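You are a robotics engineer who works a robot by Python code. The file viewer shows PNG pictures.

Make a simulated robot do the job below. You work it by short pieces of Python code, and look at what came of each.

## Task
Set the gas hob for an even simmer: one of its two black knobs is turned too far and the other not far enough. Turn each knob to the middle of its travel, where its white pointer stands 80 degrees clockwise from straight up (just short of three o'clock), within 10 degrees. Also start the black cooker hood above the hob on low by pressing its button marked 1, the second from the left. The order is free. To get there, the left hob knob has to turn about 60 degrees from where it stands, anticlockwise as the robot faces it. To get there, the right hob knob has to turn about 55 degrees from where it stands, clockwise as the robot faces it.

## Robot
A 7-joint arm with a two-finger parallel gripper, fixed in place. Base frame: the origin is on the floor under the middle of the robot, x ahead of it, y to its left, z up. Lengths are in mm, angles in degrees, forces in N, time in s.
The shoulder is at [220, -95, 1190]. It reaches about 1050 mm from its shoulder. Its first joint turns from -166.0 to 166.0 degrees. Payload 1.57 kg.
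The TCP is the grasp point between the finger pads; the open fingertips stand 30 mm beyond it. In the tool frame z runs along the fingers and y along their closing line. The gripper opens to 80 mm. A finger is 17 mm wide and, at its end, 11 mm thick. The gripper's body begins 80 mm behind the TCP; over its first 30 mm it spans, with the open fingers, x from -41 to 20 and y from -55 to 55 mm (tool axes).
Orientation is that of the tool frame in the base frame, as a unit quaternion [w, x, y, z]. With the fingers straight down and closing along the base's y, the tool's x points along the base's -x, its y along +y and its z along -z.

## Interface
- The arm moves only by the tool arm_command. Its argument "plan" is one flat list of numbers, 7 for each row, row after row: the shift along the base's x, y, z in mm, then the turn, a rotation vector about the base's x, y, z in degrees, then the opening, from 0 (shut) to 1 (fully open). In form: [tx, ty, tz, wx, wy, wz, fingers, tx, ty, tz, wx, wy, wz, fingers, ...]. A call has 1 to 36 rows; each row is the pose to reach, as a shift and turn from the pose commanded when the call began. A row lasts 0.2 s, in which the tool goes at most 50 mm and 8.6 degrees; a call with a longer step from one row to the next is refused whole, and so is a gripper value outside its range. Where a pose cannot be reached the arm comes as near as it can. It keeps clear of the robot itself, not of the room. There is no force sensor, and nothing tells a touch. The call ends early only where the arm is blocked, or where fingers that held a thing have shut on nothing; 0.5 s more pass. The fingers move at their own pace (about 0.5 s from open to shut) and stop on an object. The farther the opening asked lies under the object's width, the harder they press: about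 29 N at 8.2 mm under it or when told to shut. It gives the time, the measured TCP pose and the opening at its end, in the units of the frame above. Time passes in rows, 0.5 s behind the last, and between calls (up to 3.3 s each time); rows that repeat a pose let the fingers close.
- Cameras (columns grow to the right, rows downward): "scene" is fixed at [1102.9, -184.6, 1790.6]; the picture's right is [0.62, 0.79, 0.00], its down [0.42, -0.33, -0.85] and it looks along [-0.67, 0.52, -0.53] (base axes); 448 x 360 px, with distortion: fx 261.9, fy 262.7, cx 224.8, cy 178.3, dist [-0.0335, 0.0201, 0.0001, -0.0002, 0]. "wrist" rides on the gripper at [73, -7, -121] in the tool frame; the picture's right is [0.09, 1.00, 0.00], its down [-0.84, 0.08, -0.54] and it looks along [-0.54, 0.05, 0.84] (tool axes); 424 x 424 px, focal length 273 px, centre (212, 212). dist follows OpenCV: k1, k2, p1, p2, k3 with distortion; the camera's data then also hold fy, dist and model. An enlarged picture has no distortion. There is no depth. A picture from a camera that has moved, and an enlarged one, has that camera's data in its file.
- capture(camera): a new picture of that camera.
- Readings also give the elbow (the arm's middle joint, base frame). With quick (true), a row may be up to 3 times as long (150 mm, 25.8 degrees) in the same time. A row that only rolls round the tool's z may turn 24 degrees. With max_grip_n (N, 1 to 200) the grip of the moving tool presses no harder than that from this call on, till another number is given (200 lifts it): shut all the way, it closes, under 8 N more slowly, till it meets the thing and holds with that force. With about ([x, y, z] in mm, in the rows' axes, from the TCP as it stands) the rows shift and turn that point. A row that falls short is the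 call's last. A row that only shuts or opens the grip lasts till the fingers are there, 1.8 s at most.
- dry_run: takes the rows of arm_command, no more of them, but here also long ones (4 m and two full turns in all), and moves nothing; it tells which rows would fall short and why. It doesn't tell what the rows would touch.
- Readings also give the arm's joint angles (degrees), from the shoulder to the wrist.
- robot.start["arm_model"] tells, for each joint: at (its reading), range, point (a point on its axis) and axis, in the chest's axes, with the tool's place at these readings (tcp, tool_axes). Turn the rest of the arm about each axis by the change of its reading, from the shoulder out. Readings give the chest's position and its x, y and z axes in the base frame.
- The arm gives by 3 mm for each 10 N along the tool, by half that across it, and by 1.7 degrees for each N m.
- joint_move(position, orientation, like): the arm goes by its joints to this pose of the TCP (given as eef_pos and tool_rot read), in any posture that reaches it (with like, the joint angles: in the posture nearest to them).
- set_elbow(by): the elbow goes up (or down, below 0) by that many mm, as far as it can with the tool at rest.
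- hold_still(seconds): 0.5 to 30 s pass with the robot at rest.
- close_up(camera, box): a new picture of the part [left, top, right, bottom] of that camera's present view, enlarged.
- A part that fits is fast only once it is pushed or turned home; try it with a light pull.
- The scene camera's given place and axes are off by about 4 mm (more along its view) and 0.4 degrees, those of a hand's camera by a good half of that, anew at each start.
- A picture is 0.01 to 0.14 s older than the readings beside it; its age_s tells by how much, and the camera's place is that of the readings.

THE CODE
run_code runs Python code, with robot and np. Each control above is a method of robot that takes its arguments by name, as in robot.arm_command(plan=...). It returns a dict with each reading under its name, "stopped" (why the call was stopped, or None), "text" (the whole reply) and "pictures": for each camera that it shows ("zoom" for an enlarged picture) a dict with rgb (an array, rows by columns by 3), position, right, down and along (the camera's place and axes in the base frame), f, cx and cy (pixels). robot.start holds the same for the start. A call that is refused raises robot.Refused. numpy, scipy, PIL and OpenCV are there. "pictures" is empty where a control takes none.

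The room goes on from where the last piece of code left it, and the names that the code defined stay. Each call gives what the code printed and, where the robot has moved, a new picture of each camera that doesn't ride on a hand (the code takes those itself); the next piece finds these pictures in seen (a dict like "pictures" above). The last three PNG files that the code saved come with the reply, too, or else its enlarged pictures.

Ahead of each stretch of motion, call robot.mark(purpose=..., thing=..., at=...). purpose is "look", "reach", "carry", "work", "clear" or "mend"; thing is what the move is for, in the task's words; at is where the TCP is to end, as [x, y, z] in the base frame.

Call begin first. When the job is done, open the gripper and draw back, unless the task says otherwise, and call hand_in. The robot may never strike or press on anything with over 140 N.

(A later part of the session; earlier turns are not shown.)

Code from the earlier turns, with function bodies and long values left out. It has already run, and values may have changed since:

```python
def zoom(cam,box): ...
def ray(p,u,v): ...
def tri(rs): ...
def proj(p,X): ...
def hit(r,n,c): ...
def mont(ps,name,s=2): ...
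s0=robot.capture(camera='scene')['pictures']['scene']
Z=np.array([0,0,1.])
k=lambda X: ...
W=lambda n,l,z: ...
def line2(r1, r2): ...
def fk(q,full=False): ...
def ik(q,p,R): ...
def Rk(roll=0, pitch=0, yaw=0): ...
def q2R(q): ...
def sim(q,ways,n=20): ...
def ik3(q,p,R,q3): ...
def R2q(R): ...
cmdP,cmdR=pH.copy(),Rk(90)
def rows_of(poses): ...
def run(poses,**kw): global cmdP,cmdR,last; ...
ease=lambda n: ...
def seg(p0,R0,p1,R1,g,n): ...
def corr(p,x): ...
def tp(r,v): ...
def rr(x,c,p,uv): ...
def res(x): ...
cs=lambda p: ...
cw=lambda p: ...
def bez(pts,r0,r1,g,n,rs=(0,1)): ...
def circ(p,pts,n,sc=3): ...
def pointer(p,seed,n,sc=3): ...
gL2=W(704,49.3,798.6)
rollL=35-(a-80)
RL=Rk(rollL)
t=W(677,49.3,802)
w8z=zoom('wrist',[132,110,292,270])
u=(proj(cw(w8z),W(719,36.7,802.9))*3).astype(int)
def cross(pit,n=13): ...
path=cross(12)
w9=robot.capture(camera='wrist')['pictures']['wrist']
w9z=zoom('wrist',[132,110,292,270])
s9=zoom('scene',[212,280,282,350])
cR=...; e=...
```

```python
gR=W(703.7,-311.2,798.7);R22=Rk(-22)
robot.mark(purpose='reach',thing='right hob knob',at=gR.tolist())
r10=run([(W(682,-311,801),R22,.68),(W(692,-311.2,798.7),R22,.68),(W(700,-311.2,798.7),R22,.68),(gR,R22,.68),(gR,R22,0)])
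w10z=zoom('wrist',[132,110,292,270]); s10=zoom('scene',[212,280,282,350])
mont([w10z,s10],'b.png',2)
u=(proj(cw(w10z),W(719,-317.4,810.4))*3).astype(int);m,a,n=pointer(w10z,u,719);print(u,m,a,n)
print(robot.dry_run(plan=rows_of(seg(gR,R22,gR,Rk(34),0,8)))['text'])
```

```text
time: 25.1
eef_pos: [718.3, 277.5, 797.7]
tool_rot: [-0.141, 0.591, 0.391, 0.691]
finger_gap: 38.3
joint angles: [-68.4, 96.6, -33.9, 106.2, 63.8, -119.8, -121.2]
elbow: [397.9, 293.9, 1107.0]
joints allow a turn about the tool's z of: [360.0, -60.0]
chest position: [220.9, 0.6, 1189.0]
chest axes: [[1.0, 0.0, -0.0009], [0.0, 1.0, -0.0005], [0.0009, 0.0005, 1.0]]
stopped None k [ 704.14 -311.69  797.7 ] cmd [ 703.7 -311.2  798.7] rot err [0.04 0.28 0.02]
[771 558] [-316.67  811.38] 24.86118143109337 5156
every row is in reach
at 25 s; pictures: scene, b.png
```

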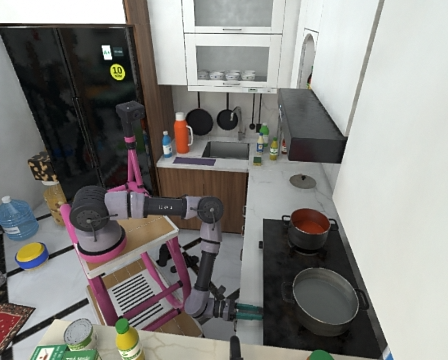

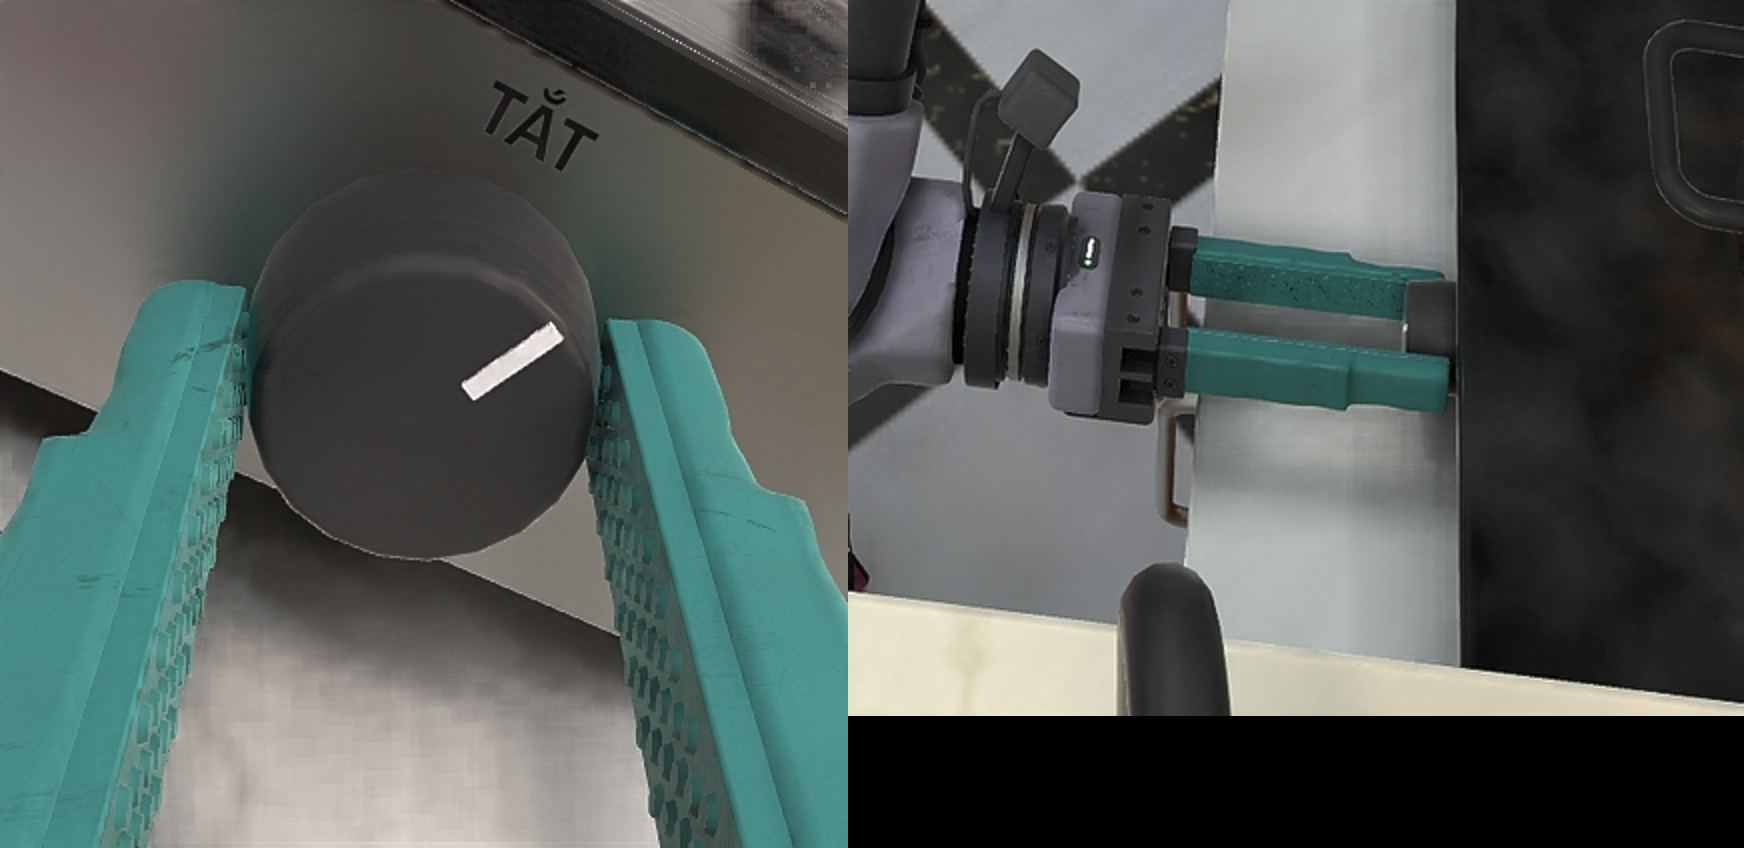

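```python
rollR=-22+55
robot.mark(purpose='work',thing='right hob knob',at=gR.tolist())
r11=run(seg(gR,R22,gR,Rk(rollR),0,12))
w11=robot.capture(camera='wrist')['pictures']['wrist']; w11z=zoom('wrist',[132,110,292,270])
mont([w11,w11z],'a.png',2)
print(pointer(w11z,(771,545),719))
RR=Rk(rollR)
out=[(gR,RR,.66),(W(697,-311.2,799.5),RR,.66),(W(684,-311.2,803),RR,.66),(W(671,-311,818),RR,.66),(W(662,-311,843),Rk(rollR,4),1),(W(656,-311,870),Rk(rollR,10),1),(W(652,-311,890),Rk(rollR,15),1),(W(650,-311,900),Rk(rollR,18),1)]
print(robot.dry_run(plan=rows_of(out))['text'])
```

```text
time: 27.7
eef_pos: [717.4, 279.3, 799.8]
tool_rot: [-0.445, 0.704, 0.074, 0.549]
finger_gap: 38.3
joint angles: [-55.4, 89.7, -21.6, 106.2, 55.2, -127.5, -77.6]
elbow: [478.1, 254.4, 1154.9]
joints allow a turn about the tool's z of: [360.0, -110.0]
chest position: [220.9, 0.8, 1189.0]
chest axes: [[1.0, 0.0, -0.0009], [0.0, 1.0, -0.0006], [0.0009, 0.0006, 1.0]]
stopped None k [ 704.77 -309.78  799.8 ] cmd [ 703.7 -311.2  798.7] rot err [0.03 0.1  0.03]
(array([-323.09,  801.26]), np.float64(79.92925199583286), 5369)
every row is in reach
at 28 s; pictures: scene, a.png
```

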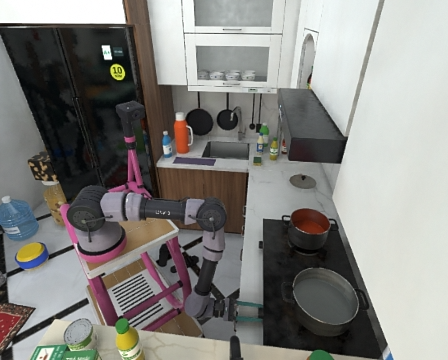

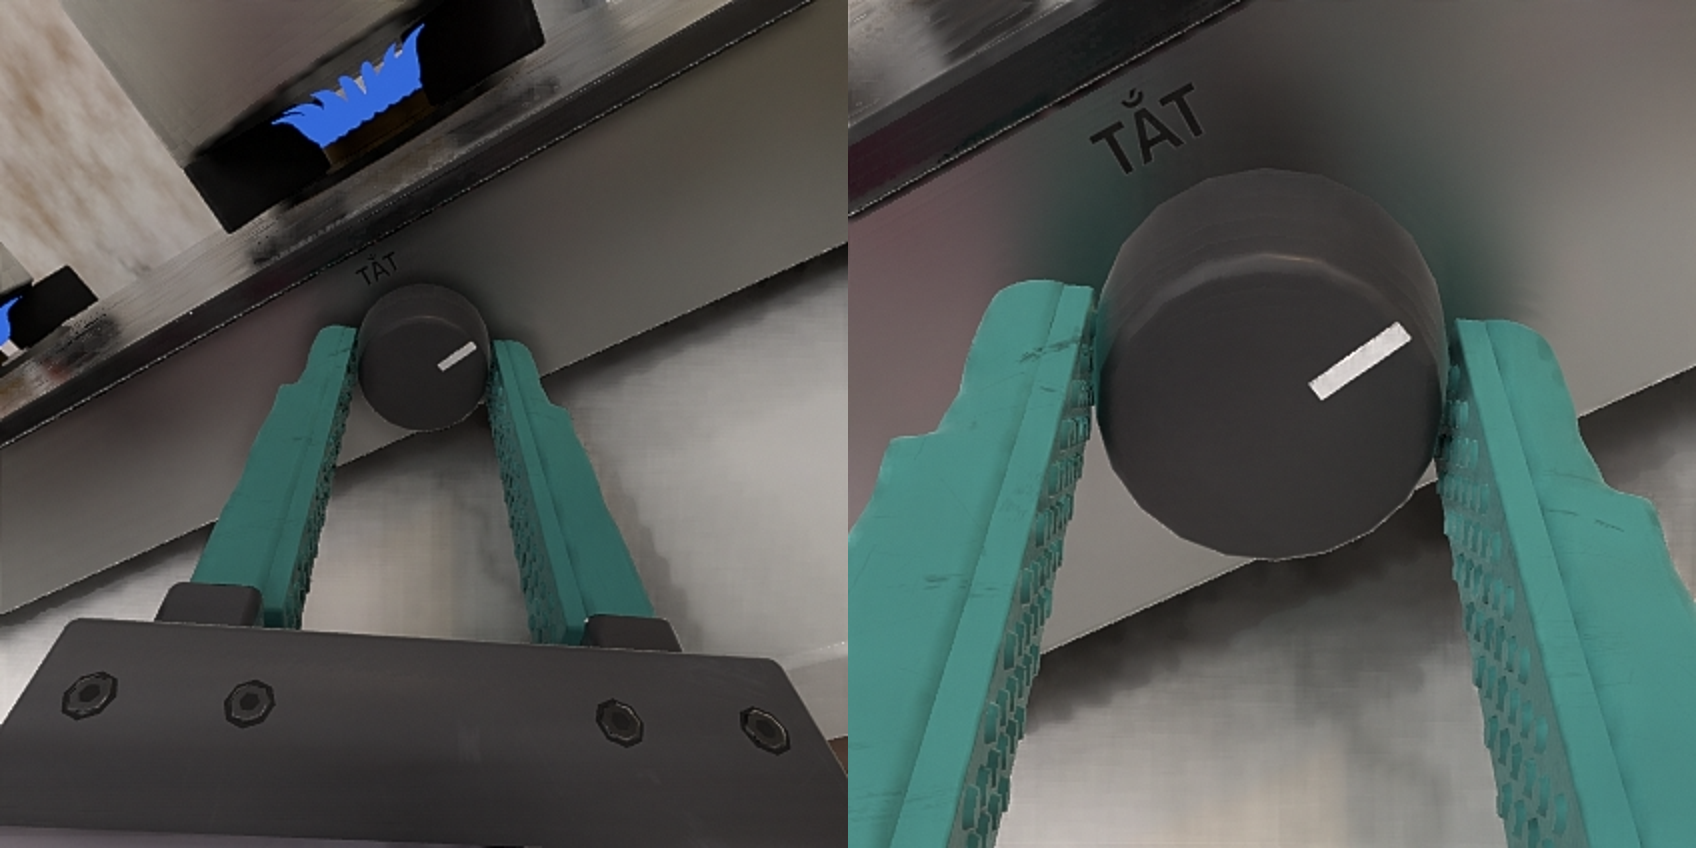

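```python
out=[(gR,RR,.66),(W(697,-311.2,799.5),RR,.66),(W(684,-311.2,803),RR,.66),(W(668,-311,817),Rk(rollR,2),.66),(W(651,-311,841),Rk(rollR,7),1),(W(634,-311,868),Rk(rollR,13),1),(W(621,-311,889),Rk(rollR,18),1),(W(615,-311,900),Rk(rollR,20),1)]
d=robot.dry_run(plan=rows_of(out));print(d['text']);assert 'every row' in d['text']
robot.mark(purpose='clear',thing='right hob knob',at=out[-1][0].tolist())
r12=run(out)
w12=robot.capture(camera='wrist')['pictures']['wrist'];mont([w12],'a.png',2)
zs=[]
for nm,l in (('R',-311),('L',49)):
    c=proj(cw(w12),W(719,l,799));print(nm,c)
    if 0<c[0]<424 and 0<c[1]<424:
        x,y=np.clip(c-40,0,344).astype(int);z=zoom('wrist',[int(x),int(y),int(x+80),int(y+80)]);zs.append(z)
        u=(proj(cw(z),W(719,l-12,801.3))*3).astype(int);print(pointer(z,u,719))
zs.append(zoom('scene',[258,92,298,124]));mont(zs,'b.png',2)
sE=robot.capture(camera='scene')['pictures']['scene'];mont([s0,sE],'c.png',2)
```

```text
every row is in reach
time: 30.1
eef_pos: [654.7, 214.1, 900.3]
tool_rot: [-0.359, 0.815, 0.086, 0.447]
finger_gap: 79.3
joint angles: [-64.8, 72.2, -33.7, 135.4, 33.7, -113.7, -77.2]
elbow: [424.7, 278.5, 1289.9]
joints allow a turn about the tool's z of: [360.0, -110.0]
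chest position: [220.7, -0.2, 1188.7]
chest axes: [[1.0, -0.0001, -0.0008], [0.0001, 1.0, -0.0004], [0.0008, 0.0004, 1.0]]
stopped None k [ 614.33 -311.55  900.3 ] cmd [ 615. -311.  900.] rot err [-0.24  0.05 -0.12]
R [238.15 181.71]
(array([-321.55,  799.89]), np.float64(79.85069761486082), 5660)
L [ -3.54 292.71]
at 30 s; pictures: scene, a.png, b.png, c.png
```

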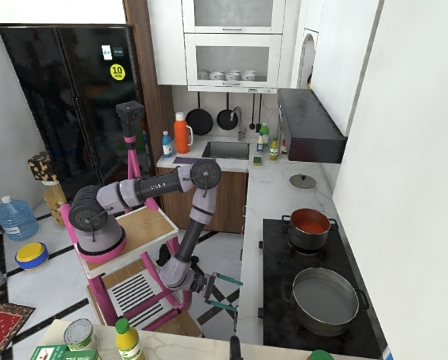

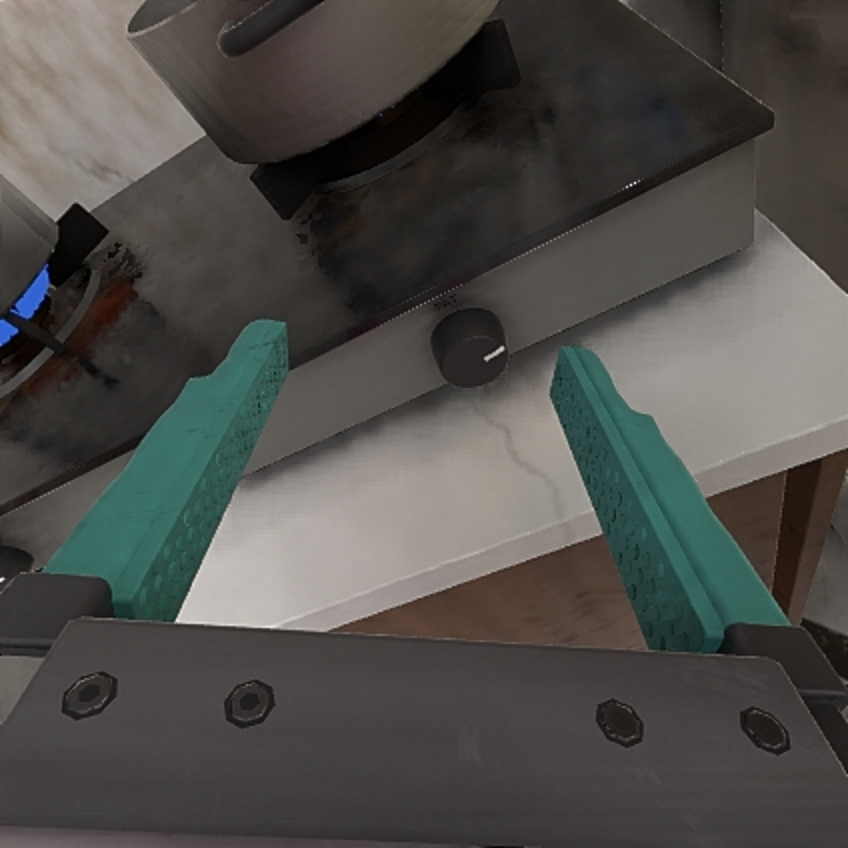

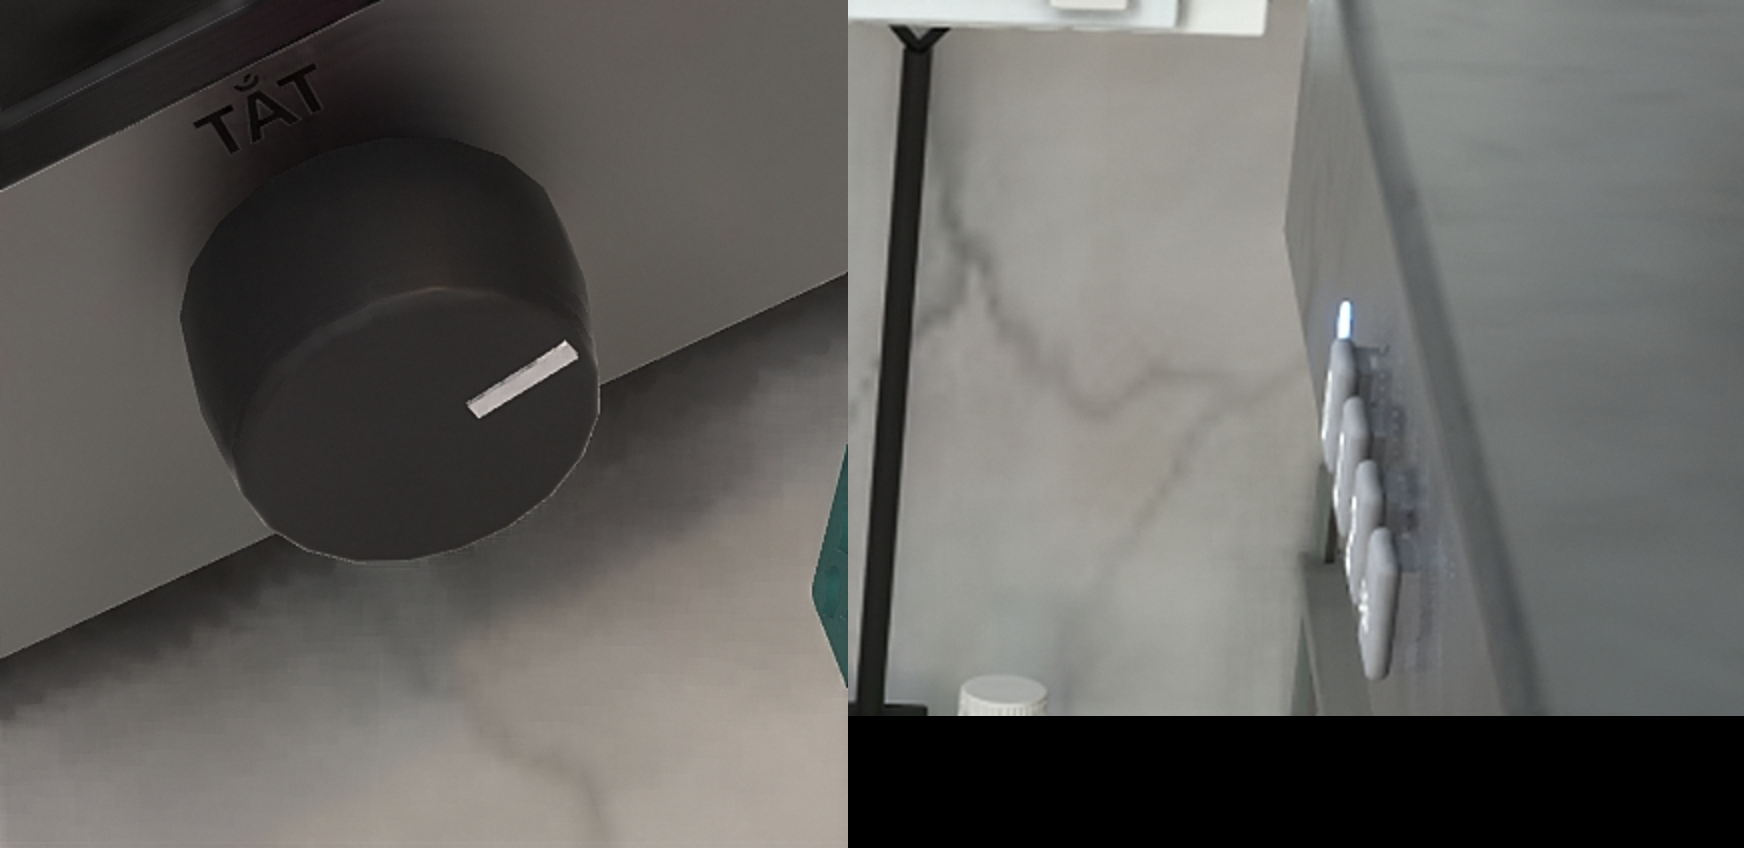

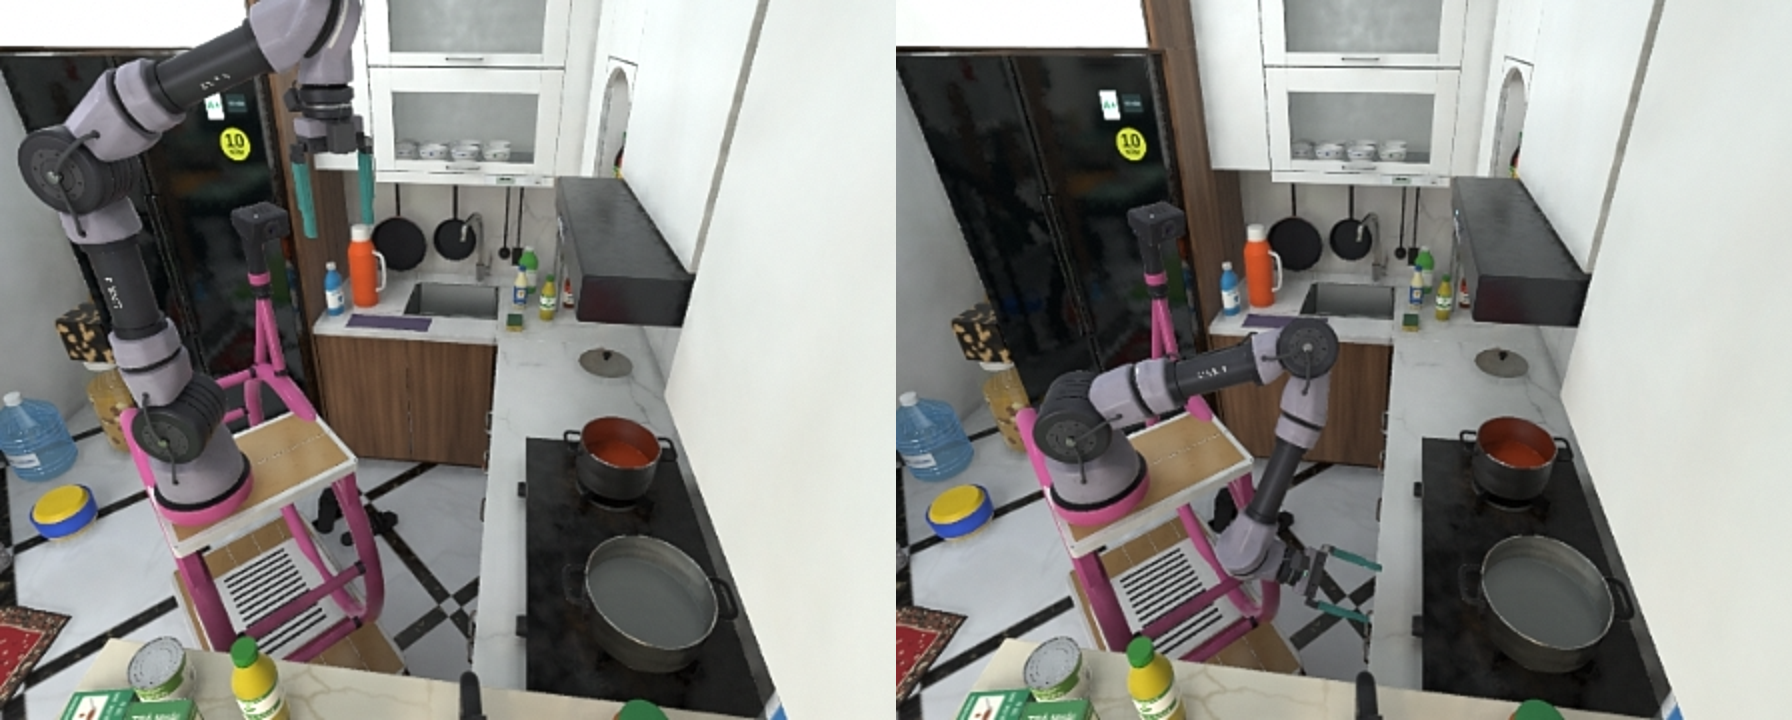

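Request:
hand_in()

```text
Handed in.
```

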